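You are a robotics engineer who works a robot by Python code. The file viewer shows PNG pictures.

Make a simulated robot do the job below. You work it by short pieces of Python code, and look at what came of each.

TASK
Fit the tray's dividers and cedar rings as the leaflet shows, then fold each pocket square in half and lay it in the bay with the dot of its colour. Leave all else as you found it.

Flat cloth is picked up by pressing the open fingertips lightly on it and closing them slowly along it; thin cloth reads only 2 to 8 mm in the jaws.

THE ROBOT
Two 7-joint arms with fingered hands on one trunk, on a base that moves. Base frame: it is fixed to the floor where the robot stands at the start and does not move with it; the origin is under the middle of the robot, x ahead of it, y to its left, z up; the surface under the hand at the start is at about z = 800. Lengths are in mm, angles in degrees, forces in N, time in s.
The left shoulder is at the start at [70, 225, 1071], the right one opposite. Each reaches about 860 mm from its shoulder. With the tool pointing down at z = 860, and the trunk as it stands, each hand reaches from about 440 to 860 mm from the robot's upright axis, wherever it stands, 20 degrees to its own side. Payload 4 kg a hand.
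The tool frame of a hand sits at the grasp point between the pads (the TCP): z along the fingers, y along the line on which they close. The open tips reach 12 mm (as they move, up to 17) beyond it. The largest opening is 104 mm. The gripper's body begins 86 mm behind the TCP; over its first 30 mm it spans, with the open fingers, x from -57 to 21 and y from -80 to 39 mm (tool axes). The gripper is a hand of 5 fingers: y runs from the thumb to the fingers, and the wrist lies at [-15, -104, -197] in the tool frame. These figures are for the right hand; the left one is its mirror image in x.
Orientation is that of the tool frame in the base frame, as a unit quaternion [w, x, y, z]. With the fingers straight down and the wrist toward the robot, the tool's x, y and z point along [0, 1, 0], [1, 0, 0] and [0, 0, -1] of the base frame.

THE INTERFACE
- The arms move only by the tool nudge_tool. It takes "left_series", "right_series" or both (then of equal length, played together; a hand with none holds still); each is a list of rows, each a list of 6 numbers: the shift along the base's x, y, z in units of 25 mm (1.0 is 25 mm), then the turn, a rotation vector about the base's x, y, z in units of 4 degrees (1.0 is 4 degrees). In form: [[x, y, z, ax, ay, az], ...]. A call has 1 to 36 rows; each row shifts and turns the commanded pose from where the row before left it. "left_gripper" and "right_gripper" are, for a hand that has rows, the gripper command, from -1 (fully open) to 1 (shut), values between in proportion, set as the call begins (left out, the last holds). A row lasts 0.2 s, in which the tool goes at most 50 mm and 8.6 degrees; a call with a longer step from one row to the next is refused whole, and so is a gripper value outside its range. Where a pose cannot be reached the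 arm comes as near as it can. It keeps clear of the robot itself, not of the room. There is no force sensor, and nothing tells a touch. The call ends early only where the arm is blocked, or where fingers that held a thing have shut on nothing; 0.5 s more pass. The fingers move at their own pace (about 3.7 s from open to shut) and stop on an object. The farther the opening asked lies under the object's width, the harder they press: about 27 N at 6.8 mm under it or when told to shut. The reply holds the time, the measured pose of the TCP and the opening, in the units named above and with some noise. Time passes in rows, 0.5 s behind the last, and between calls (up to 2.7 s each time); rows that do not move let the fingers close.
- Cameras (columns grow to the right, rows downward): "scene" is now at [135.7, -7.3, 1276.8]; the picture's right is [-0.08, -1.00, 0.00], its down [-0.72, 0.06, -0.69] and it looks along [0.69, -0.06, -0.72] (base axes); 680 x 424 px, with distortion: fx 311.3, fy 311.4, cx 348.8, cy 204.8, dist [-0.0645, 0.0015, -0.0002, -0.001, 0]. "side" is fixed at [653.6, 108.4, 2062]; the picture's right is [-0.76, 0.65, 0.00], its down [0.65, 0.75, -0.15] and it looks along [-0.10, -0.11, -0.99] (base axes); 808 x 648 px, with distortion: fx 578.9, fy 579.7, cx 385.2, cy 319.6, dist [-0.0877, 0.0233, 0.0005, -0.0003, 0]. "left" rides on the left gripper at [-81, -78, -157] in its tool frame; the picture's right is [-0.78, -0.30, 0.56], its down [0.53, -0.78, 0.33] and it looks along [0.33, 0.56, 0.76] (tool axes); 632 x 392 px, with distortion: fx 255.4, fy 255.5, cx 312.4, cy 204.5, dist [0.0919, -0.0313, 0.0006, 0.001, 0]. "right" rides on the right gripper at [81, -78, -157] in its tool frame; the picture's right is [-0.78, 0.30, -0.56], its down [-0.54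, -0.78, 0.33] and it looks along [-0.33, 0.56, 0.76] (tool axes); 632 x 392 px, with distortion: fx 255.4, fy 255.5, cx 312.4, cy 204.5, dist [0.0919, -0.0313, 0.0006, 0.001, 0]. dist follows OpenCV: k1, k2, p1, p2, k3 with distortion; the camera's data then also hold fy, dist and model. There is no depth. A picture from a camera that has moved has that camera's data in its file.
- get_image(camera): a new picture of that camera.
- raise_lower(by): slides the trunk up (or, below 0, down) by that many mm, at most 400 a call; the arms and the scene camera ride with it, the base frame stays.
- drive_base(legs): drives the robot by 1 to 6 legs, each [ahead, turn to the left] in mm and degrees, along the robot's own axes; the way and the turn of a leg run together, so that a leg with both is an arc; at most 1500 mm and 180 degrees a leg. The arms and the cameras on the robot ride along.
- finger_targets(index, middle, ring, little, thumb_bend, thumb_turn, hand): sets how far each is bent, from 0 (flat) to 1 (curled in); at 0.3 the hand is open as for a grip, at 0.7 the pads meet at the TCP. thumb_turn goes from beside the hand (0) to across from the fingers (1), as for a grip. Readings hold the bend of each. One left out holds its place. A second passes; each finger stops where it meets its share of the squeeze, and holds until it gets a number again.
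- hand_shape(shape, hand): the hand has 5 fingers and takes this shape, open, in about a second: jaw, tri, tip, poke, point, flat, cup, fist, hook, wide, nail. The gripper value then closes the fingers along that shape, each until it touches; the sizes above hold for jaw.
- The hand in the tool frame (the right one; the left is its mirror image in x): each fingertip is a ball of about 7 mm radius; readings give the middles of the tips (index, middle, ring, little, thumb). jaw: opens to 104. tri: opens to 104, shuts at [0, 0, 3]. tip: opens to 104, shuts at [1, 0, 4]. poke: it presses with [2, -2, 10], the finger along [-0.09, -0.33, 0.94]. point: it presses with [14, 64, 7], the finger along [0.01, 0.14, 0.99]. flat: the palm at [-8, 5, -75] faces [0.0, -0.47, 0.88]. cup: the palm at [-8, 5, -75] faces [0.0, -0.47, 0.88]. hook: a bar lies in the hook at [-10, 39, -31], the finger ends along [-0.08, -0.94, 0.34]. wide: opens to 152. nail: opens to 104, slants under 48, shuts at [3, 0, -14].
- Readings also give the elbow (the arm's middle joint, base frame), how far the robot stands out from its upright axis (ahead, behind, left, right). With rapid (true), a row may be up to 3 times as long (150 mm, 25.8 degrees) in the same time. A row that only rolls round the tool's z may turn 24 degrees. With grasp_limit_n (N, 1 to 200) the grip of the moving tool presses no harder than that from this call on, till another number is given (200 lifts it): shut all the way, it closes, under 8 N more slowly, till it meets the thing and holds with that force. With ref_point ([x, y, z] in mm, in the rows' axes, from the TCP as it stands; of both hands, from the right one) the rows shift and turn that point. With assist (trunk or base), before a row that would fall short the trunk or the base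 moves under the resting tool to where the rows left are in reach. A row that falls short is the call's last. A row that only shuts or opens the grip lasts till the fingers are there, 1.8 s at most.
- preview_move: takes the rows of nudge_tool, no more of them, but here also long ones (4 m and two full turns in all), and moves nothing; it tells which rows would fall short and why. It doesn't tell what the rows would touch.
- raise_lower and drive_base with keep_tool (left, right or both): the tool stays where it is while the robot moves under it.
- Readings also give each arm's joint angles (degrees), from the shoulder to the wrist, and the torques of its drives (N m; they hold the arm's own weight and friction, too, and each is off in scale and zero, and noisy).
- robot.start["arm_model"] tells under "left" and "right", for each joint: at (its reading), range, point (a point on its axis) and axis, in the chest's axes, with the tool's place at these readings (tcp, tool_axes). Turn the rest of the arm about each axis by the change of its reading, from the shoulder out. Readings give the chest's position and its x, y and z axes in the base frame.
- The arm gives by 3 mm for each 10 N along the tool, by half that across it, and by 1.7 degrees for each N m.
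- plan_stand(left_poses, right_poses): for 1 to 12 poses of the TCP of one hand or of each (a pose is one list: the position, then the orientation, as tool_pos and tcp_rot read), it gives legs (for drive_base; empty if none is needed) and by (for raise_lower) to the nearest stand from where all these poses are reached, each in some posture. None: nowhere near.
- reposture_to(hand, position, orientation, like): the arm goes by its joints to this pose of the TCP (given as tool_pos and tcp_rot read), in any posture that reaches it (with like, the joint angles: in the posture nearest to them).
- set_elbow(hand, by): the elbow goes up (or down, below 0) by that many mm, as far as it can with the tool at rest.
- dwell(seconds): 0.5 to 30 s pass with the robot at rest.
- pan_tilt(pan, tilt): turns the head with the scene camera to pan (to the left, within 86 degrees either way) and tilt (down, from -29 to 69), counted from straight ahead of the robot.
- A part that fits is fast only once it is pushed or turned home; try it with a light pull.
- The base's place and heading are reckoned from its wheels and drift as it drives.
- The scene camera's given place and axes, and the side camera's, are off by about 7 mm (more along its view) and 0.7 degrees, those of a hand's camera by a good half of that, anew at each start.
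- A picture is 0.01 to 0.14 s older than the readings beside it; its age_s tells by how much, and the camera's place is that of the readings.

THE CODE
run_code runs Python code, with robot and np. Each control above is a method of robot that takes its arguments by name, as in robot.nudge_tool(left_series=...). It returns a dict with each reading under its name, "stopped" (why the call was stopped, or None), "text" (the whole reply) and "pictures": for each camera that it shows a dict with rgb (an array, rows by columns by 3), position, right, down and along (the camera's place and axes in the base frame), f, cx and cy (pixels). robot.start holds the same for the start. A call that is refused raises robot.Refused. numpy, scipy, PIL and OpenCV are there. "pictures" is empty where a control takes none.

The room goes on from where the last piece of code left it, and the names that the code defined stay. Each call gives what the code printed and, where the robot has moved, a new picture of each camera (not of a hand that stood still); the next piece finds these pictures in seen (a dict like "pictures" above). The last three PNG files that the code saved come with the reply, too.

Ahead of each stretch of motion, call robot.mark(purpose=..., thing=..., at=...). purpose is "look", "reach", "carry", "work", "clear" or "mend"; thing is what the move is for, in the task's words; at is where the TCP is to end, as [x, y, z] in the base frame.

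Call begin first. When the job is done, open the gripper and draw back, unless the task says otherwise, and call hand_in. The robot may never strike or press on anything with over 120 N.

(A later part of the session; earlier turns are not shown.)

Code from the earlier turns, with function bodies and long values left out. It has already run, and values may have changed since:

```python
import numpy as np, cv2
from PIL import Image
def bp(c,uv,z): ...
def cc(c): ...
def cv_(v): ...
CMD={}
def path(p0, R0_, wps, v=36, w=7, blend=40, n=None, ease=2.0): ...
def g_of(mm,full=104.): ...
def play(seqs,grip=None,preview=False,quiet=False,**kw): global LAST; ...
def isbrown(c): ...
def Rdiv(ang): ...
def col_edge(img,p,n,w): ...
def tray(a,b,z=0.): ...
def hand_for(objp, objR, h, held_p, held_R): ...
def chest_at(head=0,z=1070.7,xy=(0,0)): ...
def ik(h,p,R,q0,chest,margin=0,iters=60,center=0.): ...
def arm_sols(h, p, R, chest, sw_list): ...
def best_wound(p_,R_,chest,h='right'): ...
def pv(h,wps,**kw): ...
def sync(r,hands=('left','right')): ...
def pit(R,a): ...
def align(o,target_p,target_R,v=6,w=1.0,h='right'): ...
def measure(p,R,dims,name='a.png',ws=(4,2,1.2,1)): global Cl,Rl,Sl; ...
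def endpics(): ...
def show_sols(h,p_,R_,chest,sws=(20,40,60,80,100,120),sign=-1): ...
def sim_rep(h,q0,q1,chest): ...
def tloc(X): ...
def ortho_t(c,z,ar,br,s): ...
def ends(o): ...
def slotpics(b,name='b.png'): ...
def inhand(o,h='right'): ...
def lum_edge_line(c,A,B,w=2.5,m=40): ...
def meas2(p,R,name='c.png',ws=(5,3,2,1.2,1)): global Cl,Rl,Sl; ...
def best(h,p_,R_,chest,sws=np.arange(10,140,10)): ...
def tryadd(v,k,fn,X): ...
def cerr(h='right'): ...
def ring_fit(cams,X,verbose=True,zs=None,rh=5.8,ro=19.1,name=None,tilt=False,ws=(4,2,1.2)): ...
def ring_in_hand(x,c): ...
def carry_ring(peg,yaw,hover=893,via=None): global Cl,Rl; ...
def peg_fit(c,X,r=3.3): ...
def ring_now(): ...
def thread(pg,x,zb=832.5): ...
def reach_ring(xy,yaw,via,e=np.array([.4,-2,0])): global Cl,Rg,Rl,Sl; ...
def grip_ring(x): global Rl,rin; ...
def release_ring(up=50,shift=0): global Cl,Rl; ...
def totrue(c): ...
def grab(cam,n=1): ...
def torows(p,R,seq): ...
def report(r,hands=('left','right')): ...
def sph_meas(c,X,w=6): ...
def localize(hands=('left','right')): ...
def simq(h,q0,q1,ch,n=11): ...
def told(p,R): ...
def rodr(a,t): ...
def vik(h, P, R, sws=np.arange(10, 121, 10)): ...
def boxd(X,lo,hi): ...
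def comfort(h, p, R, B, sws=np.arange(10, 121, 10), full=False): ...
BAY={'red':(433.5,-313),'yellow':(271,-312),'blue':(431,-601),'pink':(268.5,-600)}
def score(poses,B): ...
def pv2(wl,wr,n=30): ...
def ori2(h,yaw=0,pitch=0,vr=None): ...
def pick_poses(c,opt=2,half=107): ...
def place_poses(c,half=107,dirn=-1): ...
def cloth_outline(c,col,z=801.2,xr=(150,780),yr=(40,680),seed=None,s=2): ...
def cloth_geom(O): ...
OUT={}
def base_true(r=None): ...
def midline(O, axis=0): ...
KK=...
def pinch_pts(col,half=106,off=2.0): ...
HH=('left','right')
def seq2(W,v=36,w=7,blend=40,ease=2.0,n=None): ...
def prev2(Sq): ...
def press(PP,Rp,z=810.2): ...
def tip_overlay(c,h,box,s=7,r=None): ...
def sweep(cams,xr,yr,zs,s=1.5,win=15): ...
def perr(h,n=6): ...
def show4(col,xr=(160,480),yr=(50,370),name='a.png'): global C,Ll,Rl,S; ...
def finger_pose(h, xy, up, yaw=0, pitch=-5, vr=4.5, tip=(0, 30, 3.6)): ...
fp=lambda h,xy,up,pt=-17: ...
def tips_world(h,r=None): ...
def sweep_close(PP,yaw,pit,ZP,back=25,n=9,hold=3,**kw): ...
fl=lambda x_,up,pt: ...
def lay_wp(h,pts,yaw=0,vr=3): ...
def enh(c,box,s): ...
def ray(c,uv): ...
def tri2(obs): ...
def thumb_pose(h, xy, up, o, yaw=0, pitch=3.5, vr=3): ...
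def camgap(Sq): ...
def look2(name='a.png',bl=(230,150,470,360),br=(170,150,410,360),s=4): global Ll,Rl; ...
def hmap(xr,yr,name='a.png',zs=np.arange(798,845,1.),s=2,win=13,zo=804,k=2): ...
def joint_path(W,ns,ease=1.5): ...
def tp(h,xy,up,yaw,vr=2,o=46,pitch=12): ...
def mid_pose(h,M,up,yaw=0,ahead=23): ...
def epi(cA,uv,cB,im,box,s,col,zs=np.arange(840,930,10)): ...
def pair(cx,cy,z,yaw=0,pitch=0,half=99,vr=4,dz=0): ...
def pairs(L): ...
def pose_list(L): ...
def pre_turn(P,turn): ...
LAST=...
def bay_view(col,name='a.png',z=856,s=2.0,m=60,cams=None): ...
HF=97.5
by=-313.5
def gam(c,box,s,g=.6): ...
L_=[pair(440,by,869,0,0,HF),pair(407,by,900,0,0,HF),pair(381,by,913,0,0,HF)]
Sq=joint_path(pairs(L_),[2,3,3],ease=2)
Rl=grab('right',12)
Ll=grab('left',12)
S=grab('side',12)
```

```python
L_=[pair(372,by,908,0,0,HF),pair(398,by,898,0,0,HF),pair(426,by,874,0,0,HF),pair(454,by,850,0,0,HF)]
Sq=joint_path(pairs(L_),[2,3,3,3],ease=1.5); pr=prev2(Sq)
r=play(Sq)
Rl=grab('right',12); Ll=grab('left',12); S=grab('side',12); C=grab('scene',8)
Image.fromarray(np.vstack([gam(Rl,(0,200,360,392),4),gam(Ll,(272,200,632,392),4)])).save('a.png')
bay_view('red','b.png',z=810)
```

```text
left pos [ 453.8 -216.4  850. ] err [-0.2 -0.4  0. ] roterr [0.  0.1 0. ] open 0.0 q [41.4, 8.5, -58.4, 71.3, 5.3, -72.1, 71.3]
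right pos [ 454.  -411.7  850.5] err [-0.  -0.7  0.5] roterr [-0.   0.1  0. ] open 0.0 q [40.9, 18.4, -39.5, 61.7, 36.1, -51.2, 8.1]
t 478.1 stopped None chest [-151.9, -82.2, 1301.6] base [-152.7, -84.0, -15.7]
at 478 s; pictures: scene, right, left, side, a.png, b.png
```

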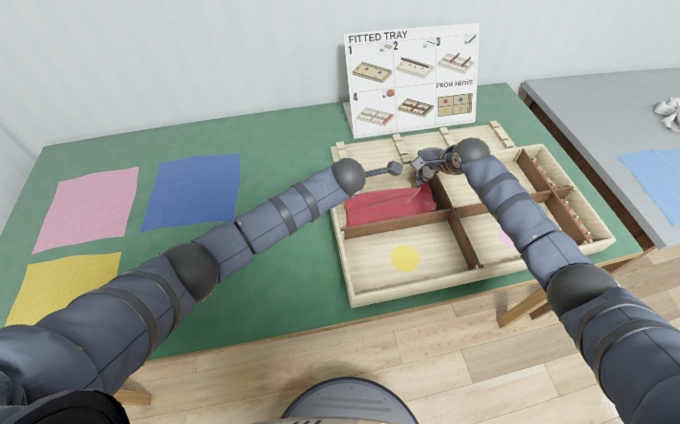

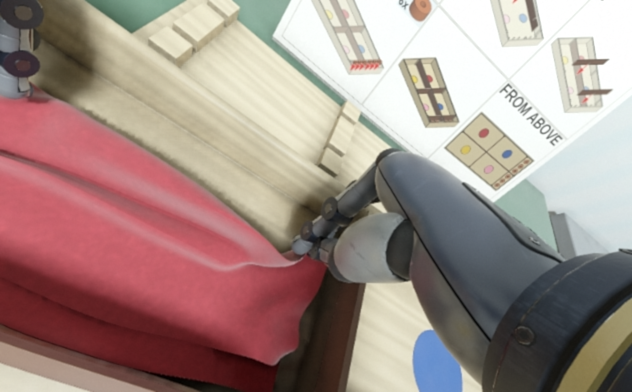

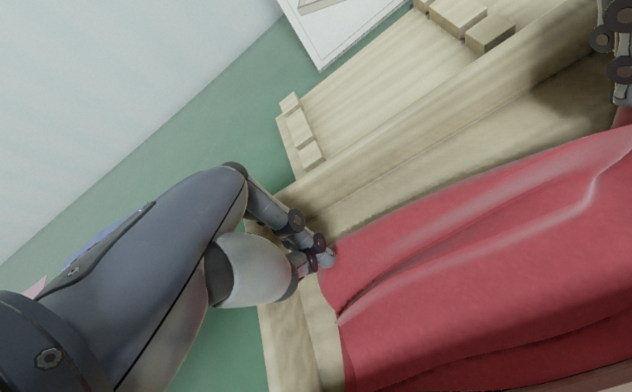

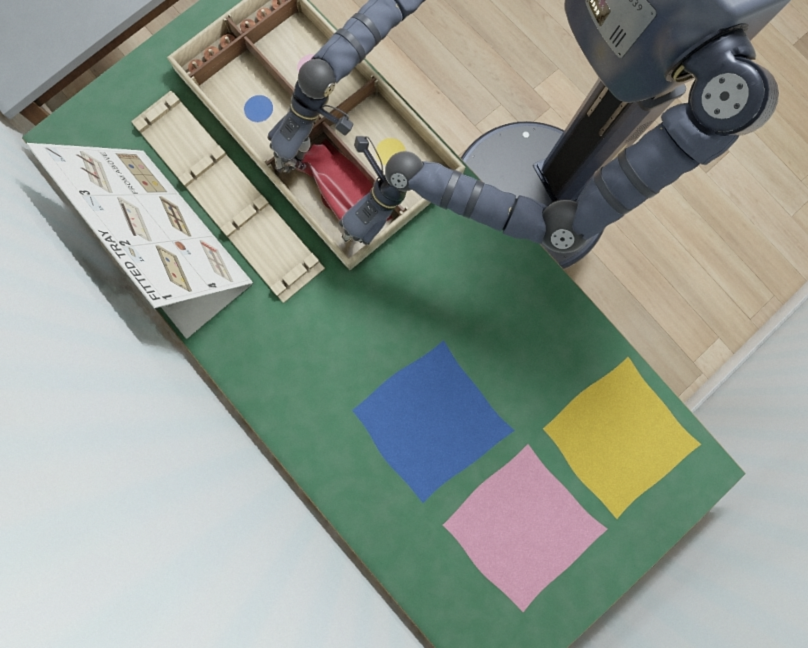

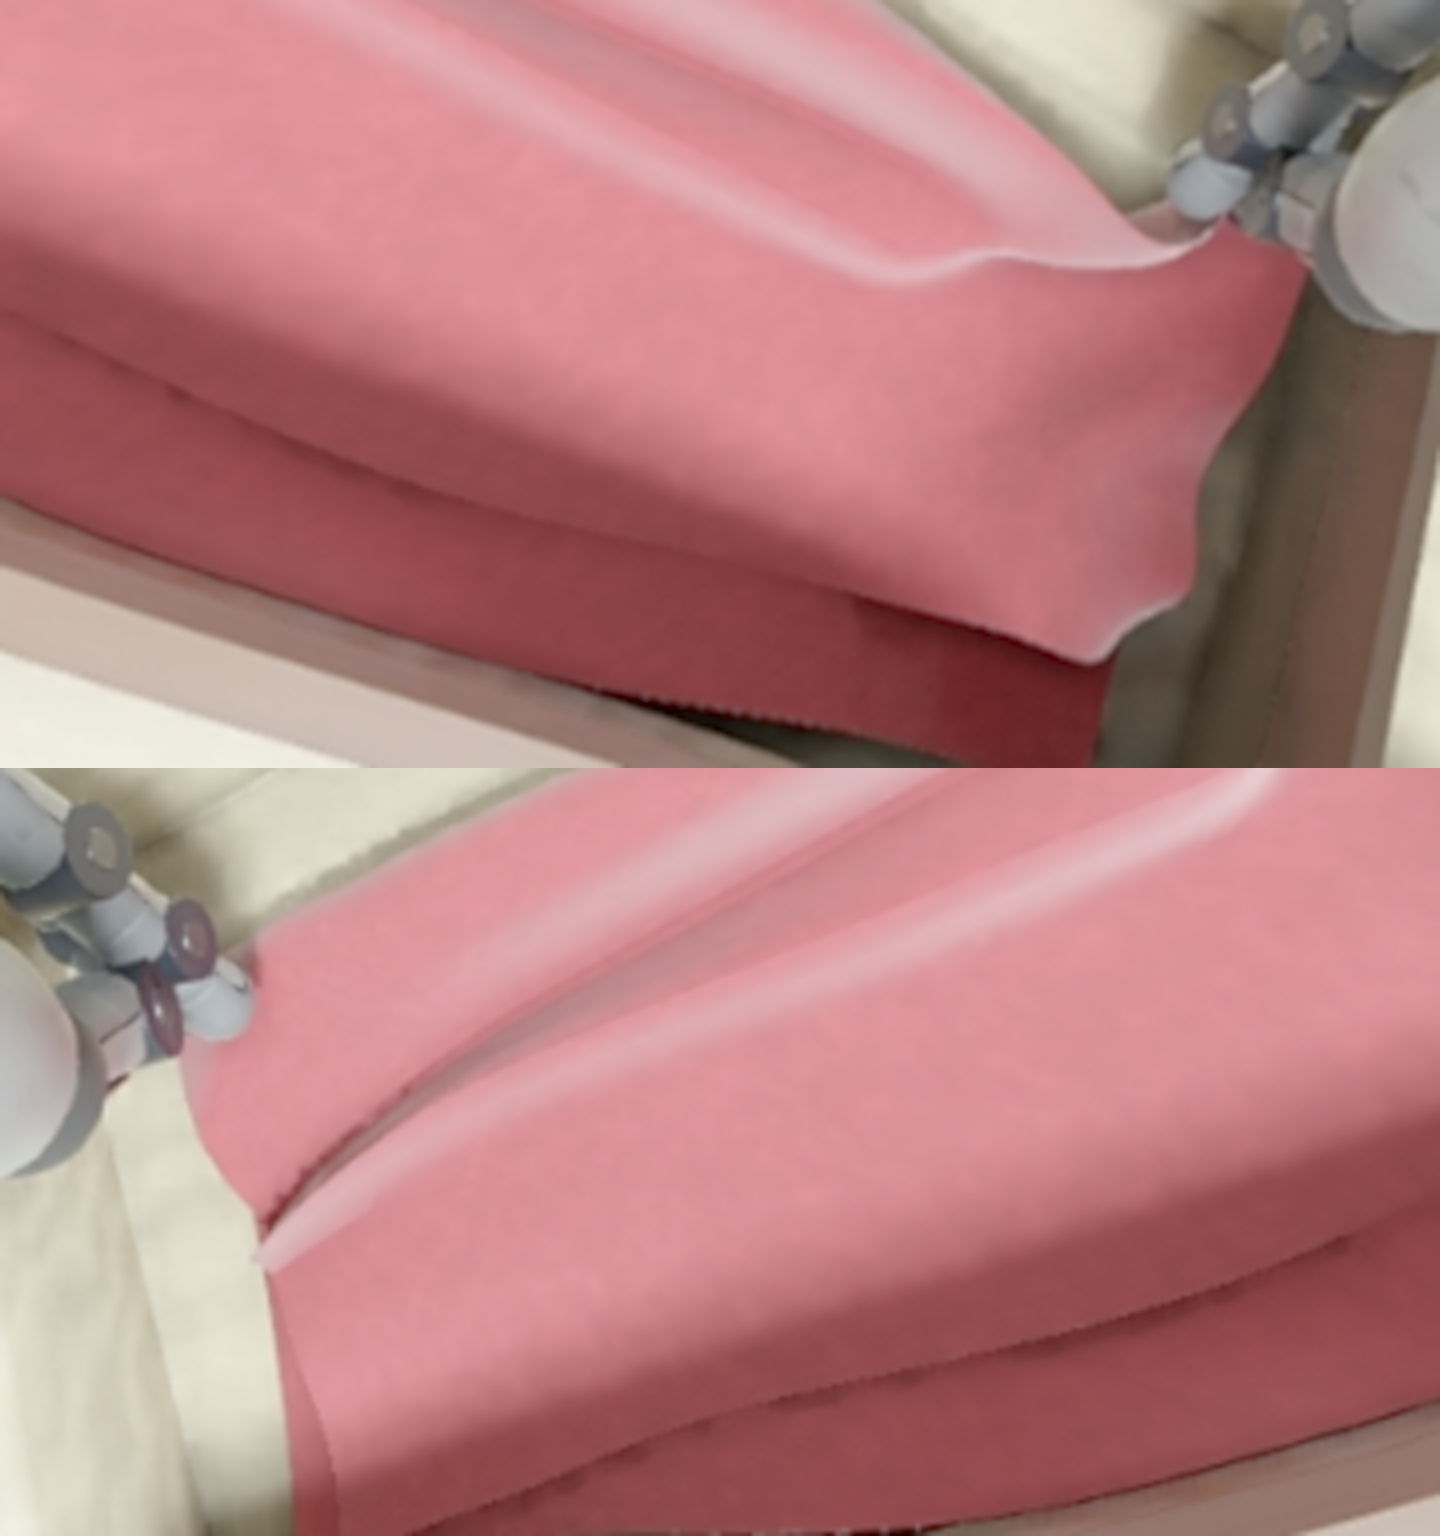

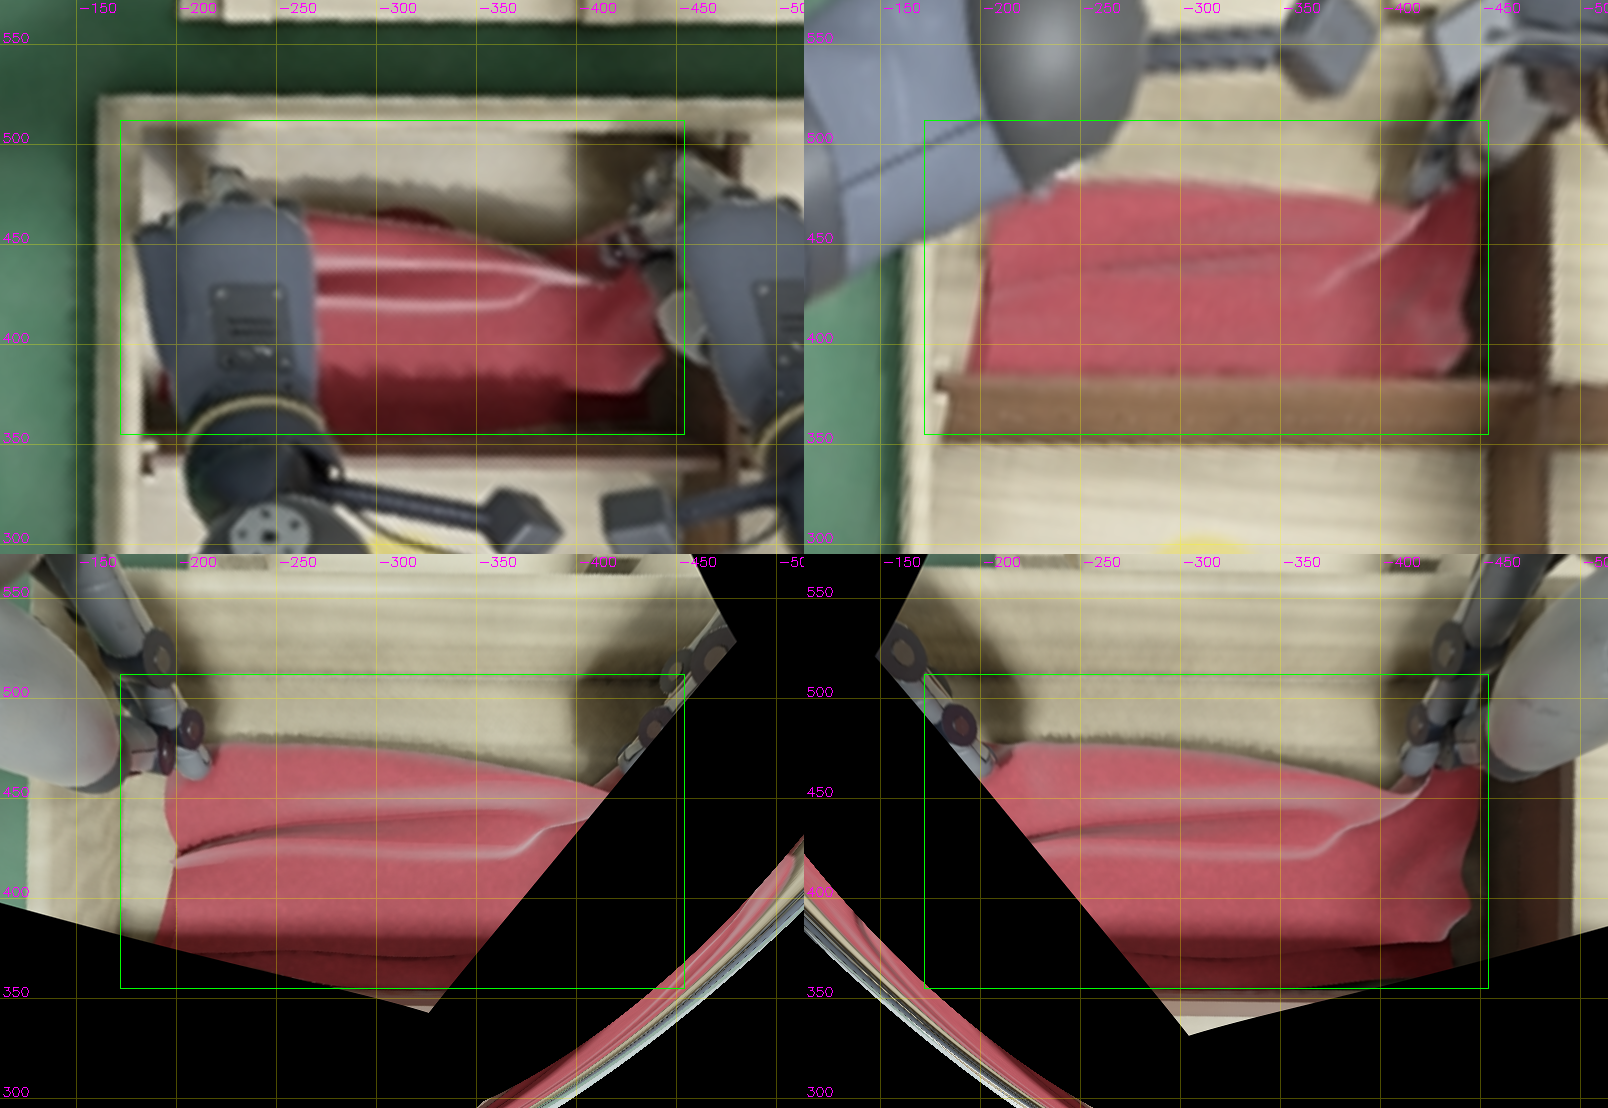

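```python
P=pair(463,by,847,0,0,HF)
r=play({'right':path(*CMD['right'],[P['right']],v=6,ease=1)})
robot.mark(purpose='clear',thing='red pocket square',at=[430,-313,930])
L_=[pair(458,by,852,0,0,HF),pair(457,by,858,0,0,HF+1),pair(452,by,885,0,2,HF+2),pair(440,by,935,0,5,HF+4)]
Sq=joint_path(pairs(L_),[3,2,2,3],ease=1.5)
r=play(Sq,{h:g_of(30) for h in HH})
Rl=grab('right',12); Ll=grab('left',12); S=grab('side',12); C=grab('scene',8)
bay_view('red','b.png',z=810)
Z,Q=hmap((345,520),(-465,-160),s=2.5,win=15,k=1,zo=810,zs=np.arange(804,850,1.))
for y_ in (-260,-290,-320,-350,-380): print(y_,Z[::-1][::10,int((-160-y_)*2.5)].astype(int)-808)
```

```text
right pos [ 463.  -410.8  847.3] err [-0.   0.2  0.3] roterr [ 0.1  0.1 -0.1] open 0.0 q [42.2, 16.9, -39.7, 58.1, 36.5, -49.9, 6.7]
t 479.4 stopped None chest [-151.7, -82.2, 1301.6] base [-152.7, -84.0, -15.7]
left pos [ 439.8 -211.6  934.8] err [-0.2  0.4 -0.2] roterr [-0.3  0.2  0. ] open 30.4 q [43.1, 12.3, -57.8, 88.2, 4.1, -84.8, 71.9]
right pos [ 439.3 -414.3  935.4] err [-0.7  0.7  0.4] roterr [-0.2  0.  -0.2] open 30.4 q [39.4, 25.8, -37.6, 81.2, 35.1, -59.2, 15.4]
t 482.9 stopped None chest [-151.8, -82.0, 1301.2] base [-152.7, -84.0, -15.7]
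-260 [41  6 41 30 22 10  2  5  6  3  1  1  1  2  3  4  3  3  4  5  8 10  9  6  3  2  2  2  2  3  4  5 41 36 22 17 11  0 41 40 35 41 38 35]
-290 [41 41 41 41 41 41 28 30 28 26  2  2  1  1  0  1  1  2  3  4  9 10  9  5  3  1  1  3  4  5 35 10  6  1 -2  0  0 -4 31 41 41 37 34 32]
-320 [41 41 41 41 41 41 23 23 22  9  5  3  1  1  0  0  0  1  2  4  9 10 10  9  6  5  4  5  6  8 11 11  8  4  2  3  2 -3  8 41 41 40 41 40]
-350 [ 9 41 41 41 41 40  2  2 35 37 39  0  1  1  2  1  1  1  2  3  8 10 11 11 11  9  7  7  8 13 15 17 16 14  8  6  6  5  2 37 41 41 41 39]
-380 [ 9 -4 -4 -4 -4 30 20 12  5  3  1  0  1  3  3  2  2  3  3  4  4  4  4  7  8 10 12 16 18 20 33 28 25 23 22 19 17 15 11 41 38 36 41 37]
at 483 s; pictures: scene, right, left, side, b.png, a.png
```

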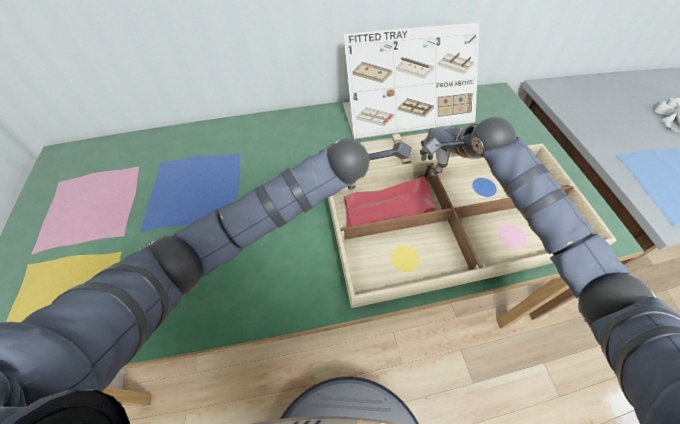

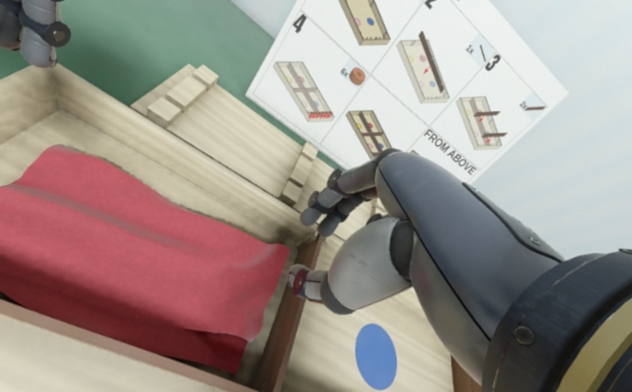

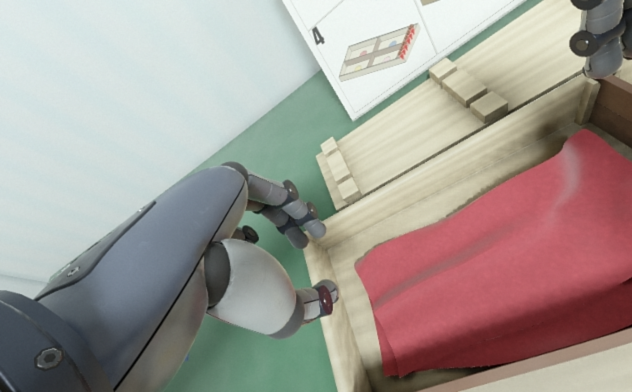

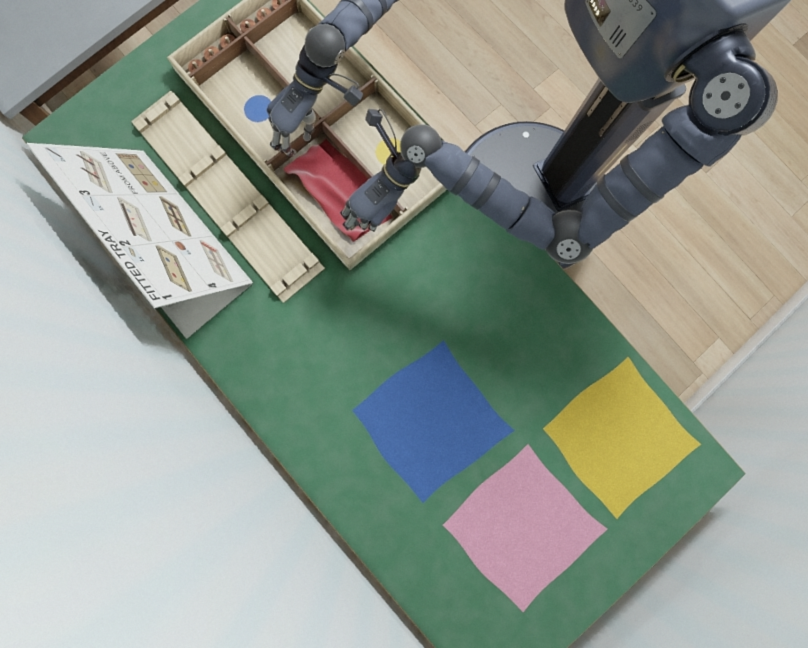

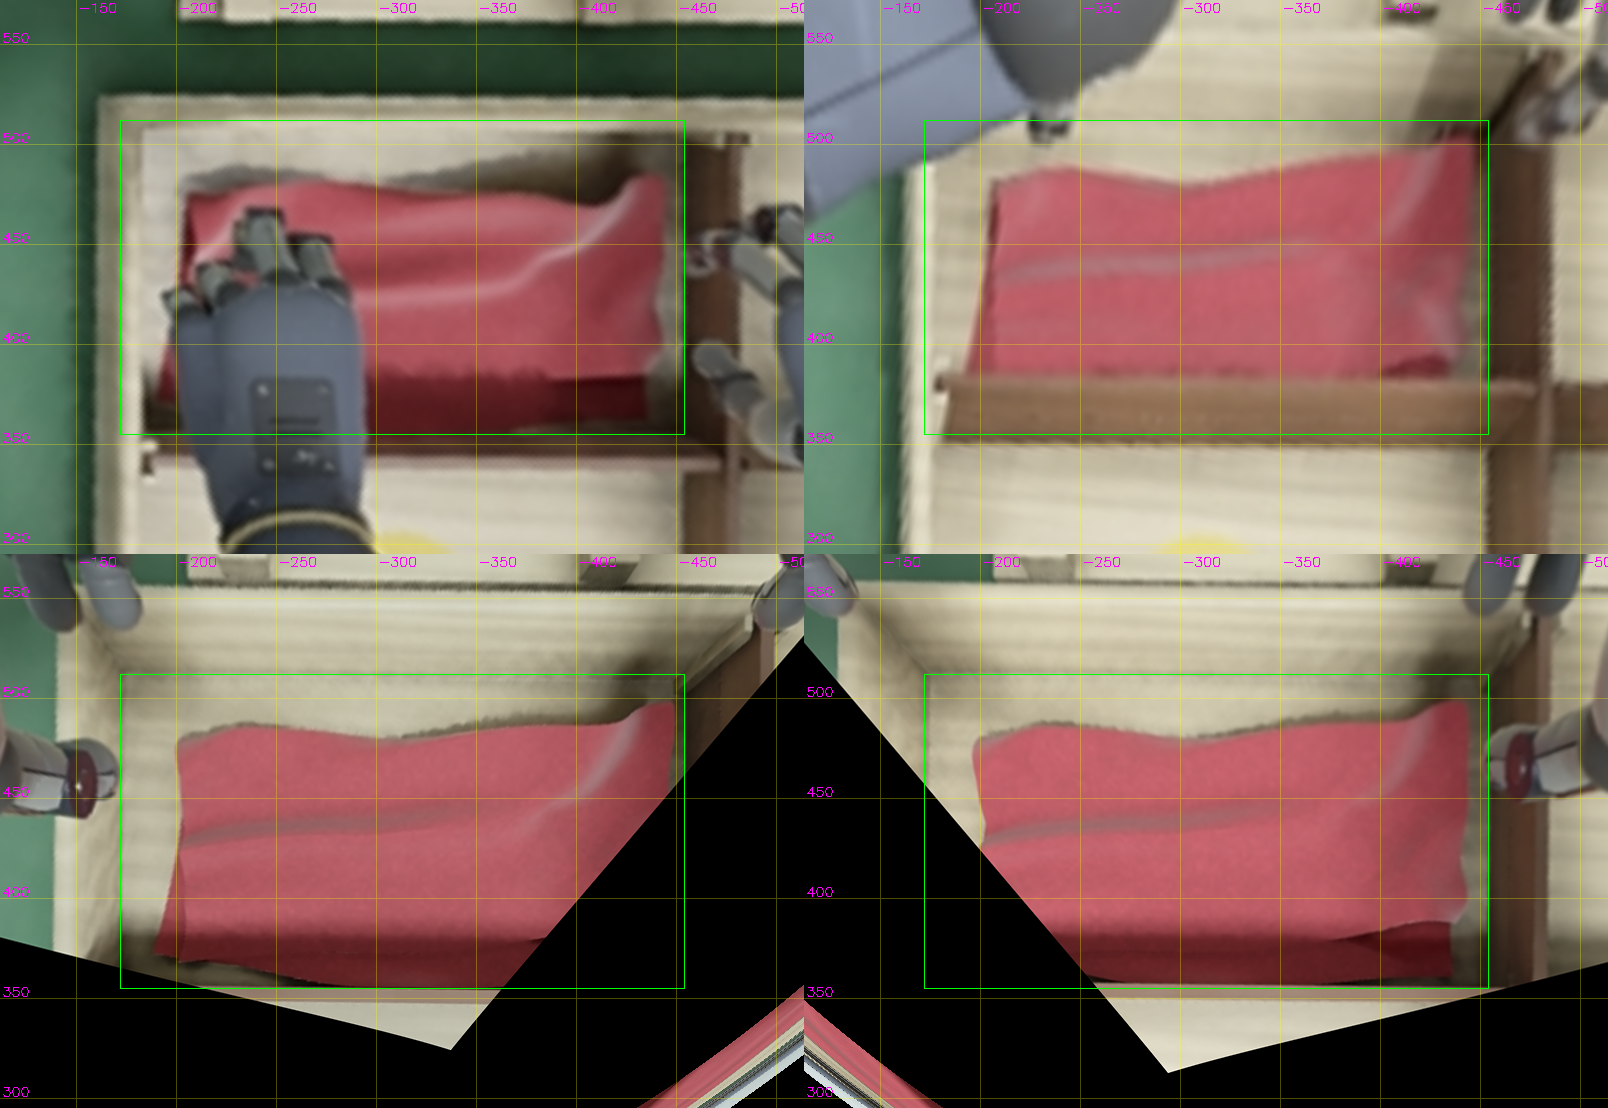

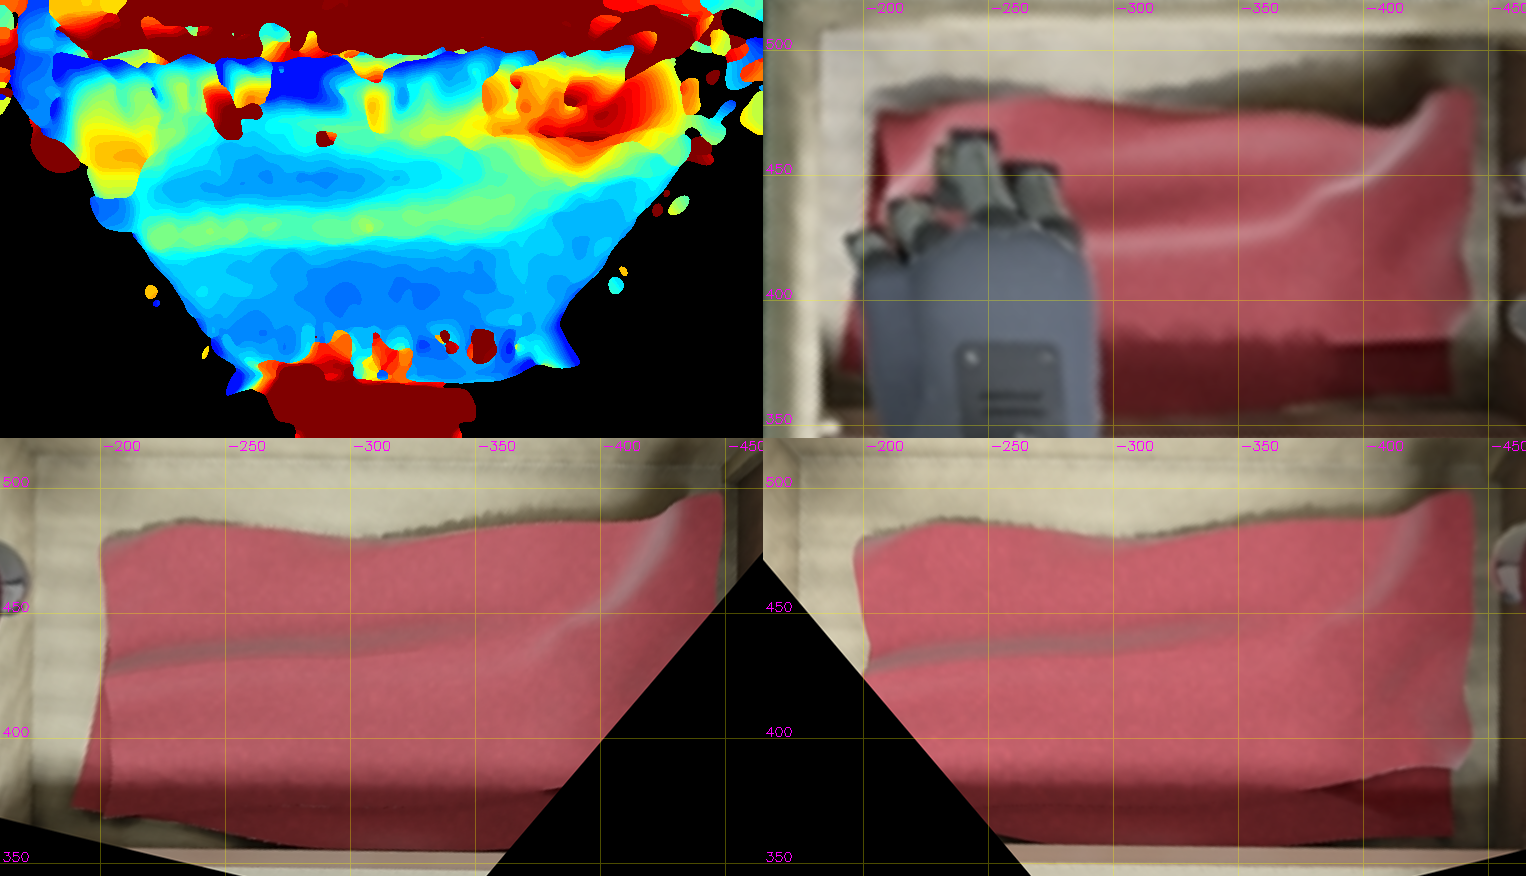

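```python
def mid_of(col,inset=19):
    nr,fr,fl,nl=np.array(KK[col],float); a=(nr+fr)/2; b=(nl+fl)/2; L=np.linalg.norm(b-a); u=(b-a)/L
    return (a+b)/2,np.degrees(np.arctan2(-u[0],u[1])),L/2-inset
def pickL(col):
    c,yw,hf=mid_of(col); return [pair(c[0],c[1],812,yw,-3.5,hf),pair(c[0]-5,c[1],900,yw,3,hf),pair(c[0]-10,c[1],1000,yw,10,hf)]
def layL(col,dirn=1):
    bx,by=BAY[col]; xw=bx-dirn*78.5
    if dirn>0: return [pair(xw-40,by,1000,0,10),pair(xw-35,by,950,0,6),pair(xw+5,by,915,0,3),pair(xw+55,by,860,0,0),pair(xw+112,by,850,0,0)]
    return [pair(xw+40,by,1000,0,10),pair(xw+35,by,950,0,10),pair(xw-5,by,915,0,10),pair(xw-55,by,862,0,10),pair(xw-112,by,850,0,10)]
G=np.array([[bx,by] for bx in range(-300,1,50) for by in range(-400,301,50)],float)
HD=np.arange(-60,61,10); ZS=(1130,1200,1260,1320,1380)
def table_for(L):
    B=np.array([[g[0],g[1],hd,z] for g in G for hd in HD for z in ZS],float); return score(pose_list(L),B).reshape(len(G),len(HD),len(ZS))
import time; t0=time.time()
TB={}
for col in ('blue','pink','yellow'):
    TB[col,'pick']=table_for(pickL(col)); TB[col,1]=table_for(layL(col,1)); TB[col,-1]=table_for(layL(col,-1))
print(time.time()-t0)
for col in ('blue','pink','yellow'):
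    for dirn in (1,-1):
        a=TB[col,'pick'].max(1); b=TB[col,dirn].max(1); m=np.minimum(a,b); idx=np.dstack(np.unravel_index(np.argsort(-m.ravel())[:4],m.shape))[0]
        print(col,dirn,[(G[i].tolist(),ZS[k],int(HD[TB[col,'pick'][i,:,k].argmax()]),int(HD[TB[col,dirn][i,:,k].argmax()]),round(a[i,k]),round(b[i,k])) for i,k in idx])
    for key in ('pick',1,-1):
        T=TB[col,key]; idx=np.dstack(np.unravel_index(np.argsort(-T.ravel())[:5],T.shape))[0]
        print('   ',key,[(G[i].tolist(),int(HD[j]),ZS[k],round(T[i,j,k])) for i,j,k in idx])
```

```text
49.54831099510193
blue 1 [([0.0, -150.0], 1200, 20, -40, 21, 13), ([0.0, -200.0], 1130, 20, -30, 14, 11), ([0.0, -150.0], 1130, 20, -40, 25, 10), ([0.0, -100.0], 1130, 20, -40, 32, 9)]
blue -1 [([0.0, -150.0], 1200, 20, -40, 21, 20), ([0.0, -150.0], 1130, 20, -40, 25, 19), ([0.0, -200.0], 1130, 20, -40, 14, 21), ([0.0, -100.0], 1130, 20, -30, 32, 7)]
    pick [([-50.0, 200.0], 0, 1260, 45), ([-50.0, 200.0], 0, 1130, 45), ([-100.0, 200.0], 0, 1130, 44), ([-50.0, 200.0], 0, 1200, 44), ([-50.0, 150.0], 0, 1130, 43)]
    1 [([-250.0, -400.0], -10, 1130, 31), ([-200.0, -300.0], -20, 1130, 31), ([-200.0, -350.0], -20, 1130, 31), ([-200.0, -350.0], -20, 1200, 29), ([-250.0, -400.0], -10, 1200, 29)]
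    -1 [([-100.0, -400.0], -20, 1380, 40), ([-100.0, -400.0], -20, 1320, 37), ([-50.0, -400.0], -20, 1380, 36), ([-100.0, -350.0], -20, 1380, 36), ([-100.0, -400.0], -10, 1320, 36)]
pink 1 [([0.0, 50.0], 1130, 20, -50, -12, -35), ([-50.0, 50.0], 1130, 20, -40, -41, -38), ([0.0, 50.0], 1200, 20, -50, -18, -41), ([0.0, 0.0], 1130, 20, -50, -42, -13)]
pink -1 [([0.0, 50.0], 1130, 20, -40, -12, -36), ([0.0, 50.0], 1200, 20, -40, -18, -39), ([0.0, 0.0], 1130, 20, -50, -42, -11), ([-50.0, 50.0], 1130, 20, -40, -41, -44)]
    pick [([0.0, 300.0], 10, 1130, 39), ([-50.0, 250.0], 20, 1130, 38), ([0.0, 300.0], 10, 1200, 37), ([0.0, 300.0], 20, 1130, 37), ([-50.0, 300.0], 20, 1130, 36)]
    1 [([-300.0, -350.0], -20, 1260, 26), ([-300.0, -300.0], -20, 1200, 25), ([-300.0, -400.0], -10, 1380, 25), ([-300.0, -300.0], -20, 1130, 25), ([-300.0, -300.0], -20, 1320, 25)]
    -1 [([-250.0, -400.0], -20, 1380, 41), ([-300.0, -400.0], -20, 1320, 37), ([-250.0, -350.0], -20, 1380, 36), ([-300.0, -400.0], -10, 1260, 36), ([-200.0, -400.0], -30, 1380, 35)]
yellow 1 [([-250.0, 100.0], 1130, 20, -30, 16, 18), ([-200.0, 100.0], 1200, 30, -40, 25, 15), ([-200.0, 100.0], 1130, 30, -30, 26, 14), ([-200.0, 100.0], 1260, 30, -40, 14, 15)]
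yellow -1 [([-150.0, 100.0], 1130, 30, -40, 21, 21), ([-200.0, 100.0], 1200, 30, -30, 25, 21), ([-150.0, 100.0], 1260, 30, -40, 20, 21), ([-150.0, 100.0], 1320, 30, -40, 20, 22)]
    pick [([-300.0, 300.0], 10, 1130, 37), ([-300.0, 300.0], 10, 1200, 35), ([-250.0, 300.0], 10, 1130, 35), ([-300.0, 250.0], 20, 1200, 35), ([-300.0, 300.0], 20, 1200, 34)]
    1 [([-300.0, -50.0], -20, 1260, 27), ([-300.0, -100.0], -10, 1380, 26), ([-300.0, -50.0], -20, 1200, 26), ([-300.0, -50.0], -20, 1130, 25), ([-300.0, 0.0], -20, 1130, 25)]
    -1 [([-250.0, -300.0], 0, 1380, 49), ([-250.0, -400.0], 10, 1380, 48), ([-250.0, -200.0], -10, 1380, 47), ([-250.0, -350.0], 0, 1380, 46), ([-300.0, -300.0], 0, 1320, 46)]
at 483 s; pictures: none, as the robot has not moved
```

```python
def drive(legs,loc=True):
    global LAST
    r=robot.drive_base(legs=legs); LAST=r; print('stopped',r['stopped'],r['robot x, y, heading']); sync(None)
    if loc: localize()
    print(base_true().round(1),{h:CMD[h][0].round(1) for h in HH}); return r
robot.mark(purpose='reach',thing='blue pocket square',at=[603,208,812])
r=drive([[166,-18],[0,54]])
```

```text
stopped None [0.4, -152.2, 20.7]
left wrist off by [-3.2  1.3  0. ] inliers 36
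right wrist off by [-2.9  2.6  0. ] inliers 50
correction [-3.25 -0.04  0.22]
[   0.  -149.3   20.6 1301.3] {'left': array([553.6,  93. , 935.1]), 'right': array([674.7, -70.6, 934.5])}
at 487 s; pictures: scene, right, left, side
```

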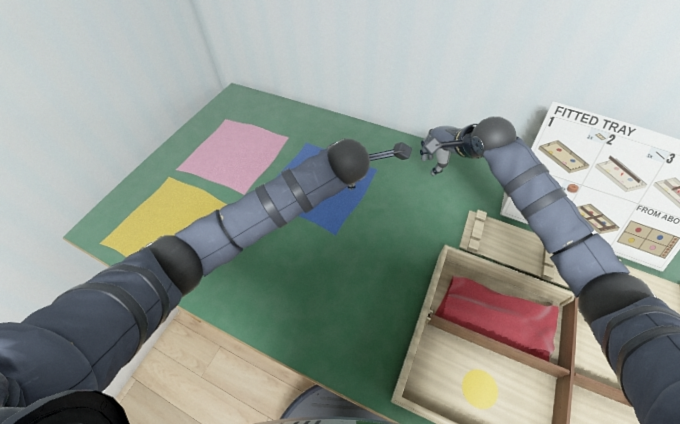

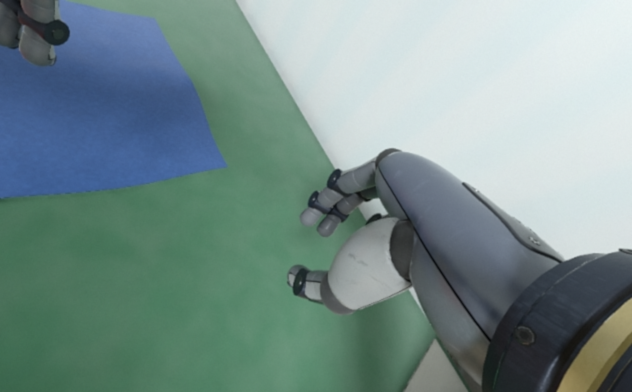

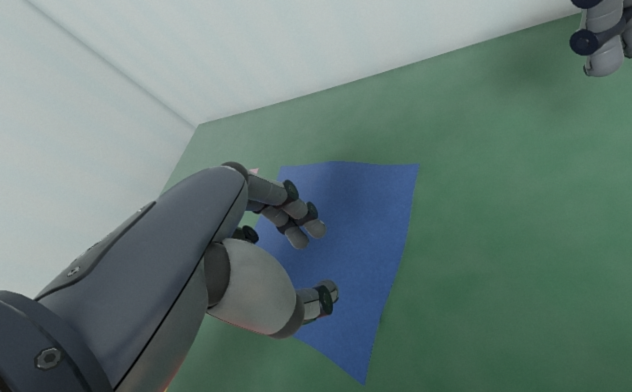

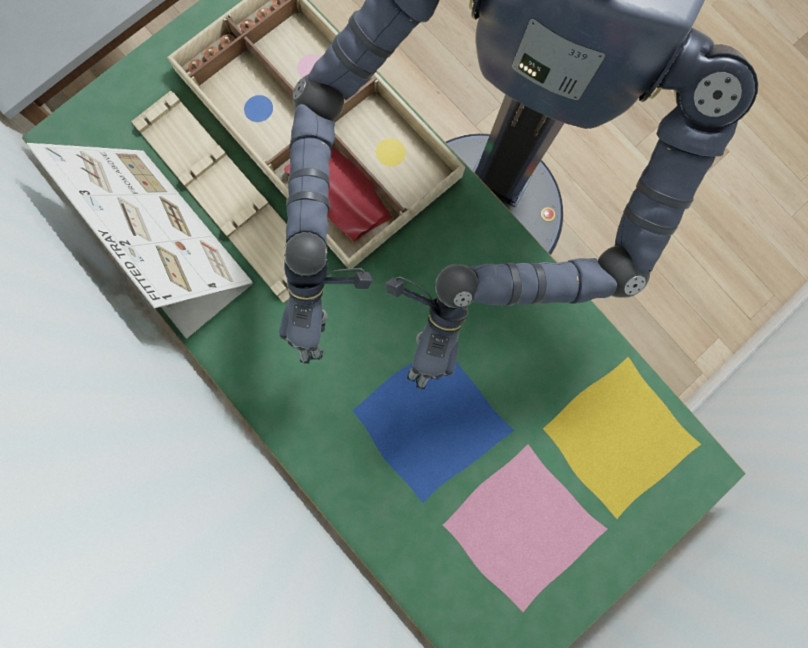

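```python
c,yw,hf=mid_of('blue'); print(c,yw,hf)
c0=(CMD['left'][0]+CMD['right'][0])/2
L_=[pair(c0[0]+(c[0]-c0[0])*t,c0[1]+(c[1]-c0[1])*t,935+35*t,36.6+(yw-36.6)*t,5-8.5*t,101.5+(hf-101.5)*t) for t in np.linspace(.2,1,5)]
Sq=joint_path(pairs(L_),[1.4]*5,ease=2); print(camgap(Sq)); pr=prev2(Sq)
r=play(Sq)
def trunk(by_,**kw):
    global LAST
    r=robot.raise_lower(by=by_,**kw); LAST=r; sync(None); print('stopped',r['stopped'],r['chest position'],{h:CMD[h][0].round(1) for h in HH}); return r
if not r['stopped']:
    trunk(-100); print(LAST['left_elbow'],LAST['right_elbow'])
    OUT['blue']=OUT['blue']
    show4('blue',(450,760),(55,365),'a.png')
```

```text
[603.25 208.  ] -3.482264601771465 104.4779838675705
[28, 29, 30, 30, 31, 32, 33, 34, 34]
left pos [609.9 312.9 969.4] err [ 0.3  0.6 -0.6] roterr [-0.  -0.1 -0.1] open 30.4 q [63.0, 22.1, -47.4, 44.8, 61.7, -60.2, -13.0]
right pos [596.7 103.8 971. ] err [-0.2  0.1  1. ] roterr [-0.2 -0.1 -0.2] open 30.4 q [53.0, -5.6, -49.6, 63.8, 5.3, -89.1, 70.0]
t 489.2 stopped None chest [1.0, -152.7, 1301.1] base [0.4, -152.2, 20.6]
stopped None [0.7, -152.9, 1201.4] {'left': array([610. , 311.9, 871.1]), 'right': array([596.4, 103.6, 871. ])}
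[214.0, 287.0, 1074.0] [381.0, -201.0, 1015.0]
at 491 s; pictures: scene, right, left, side, a.png
```

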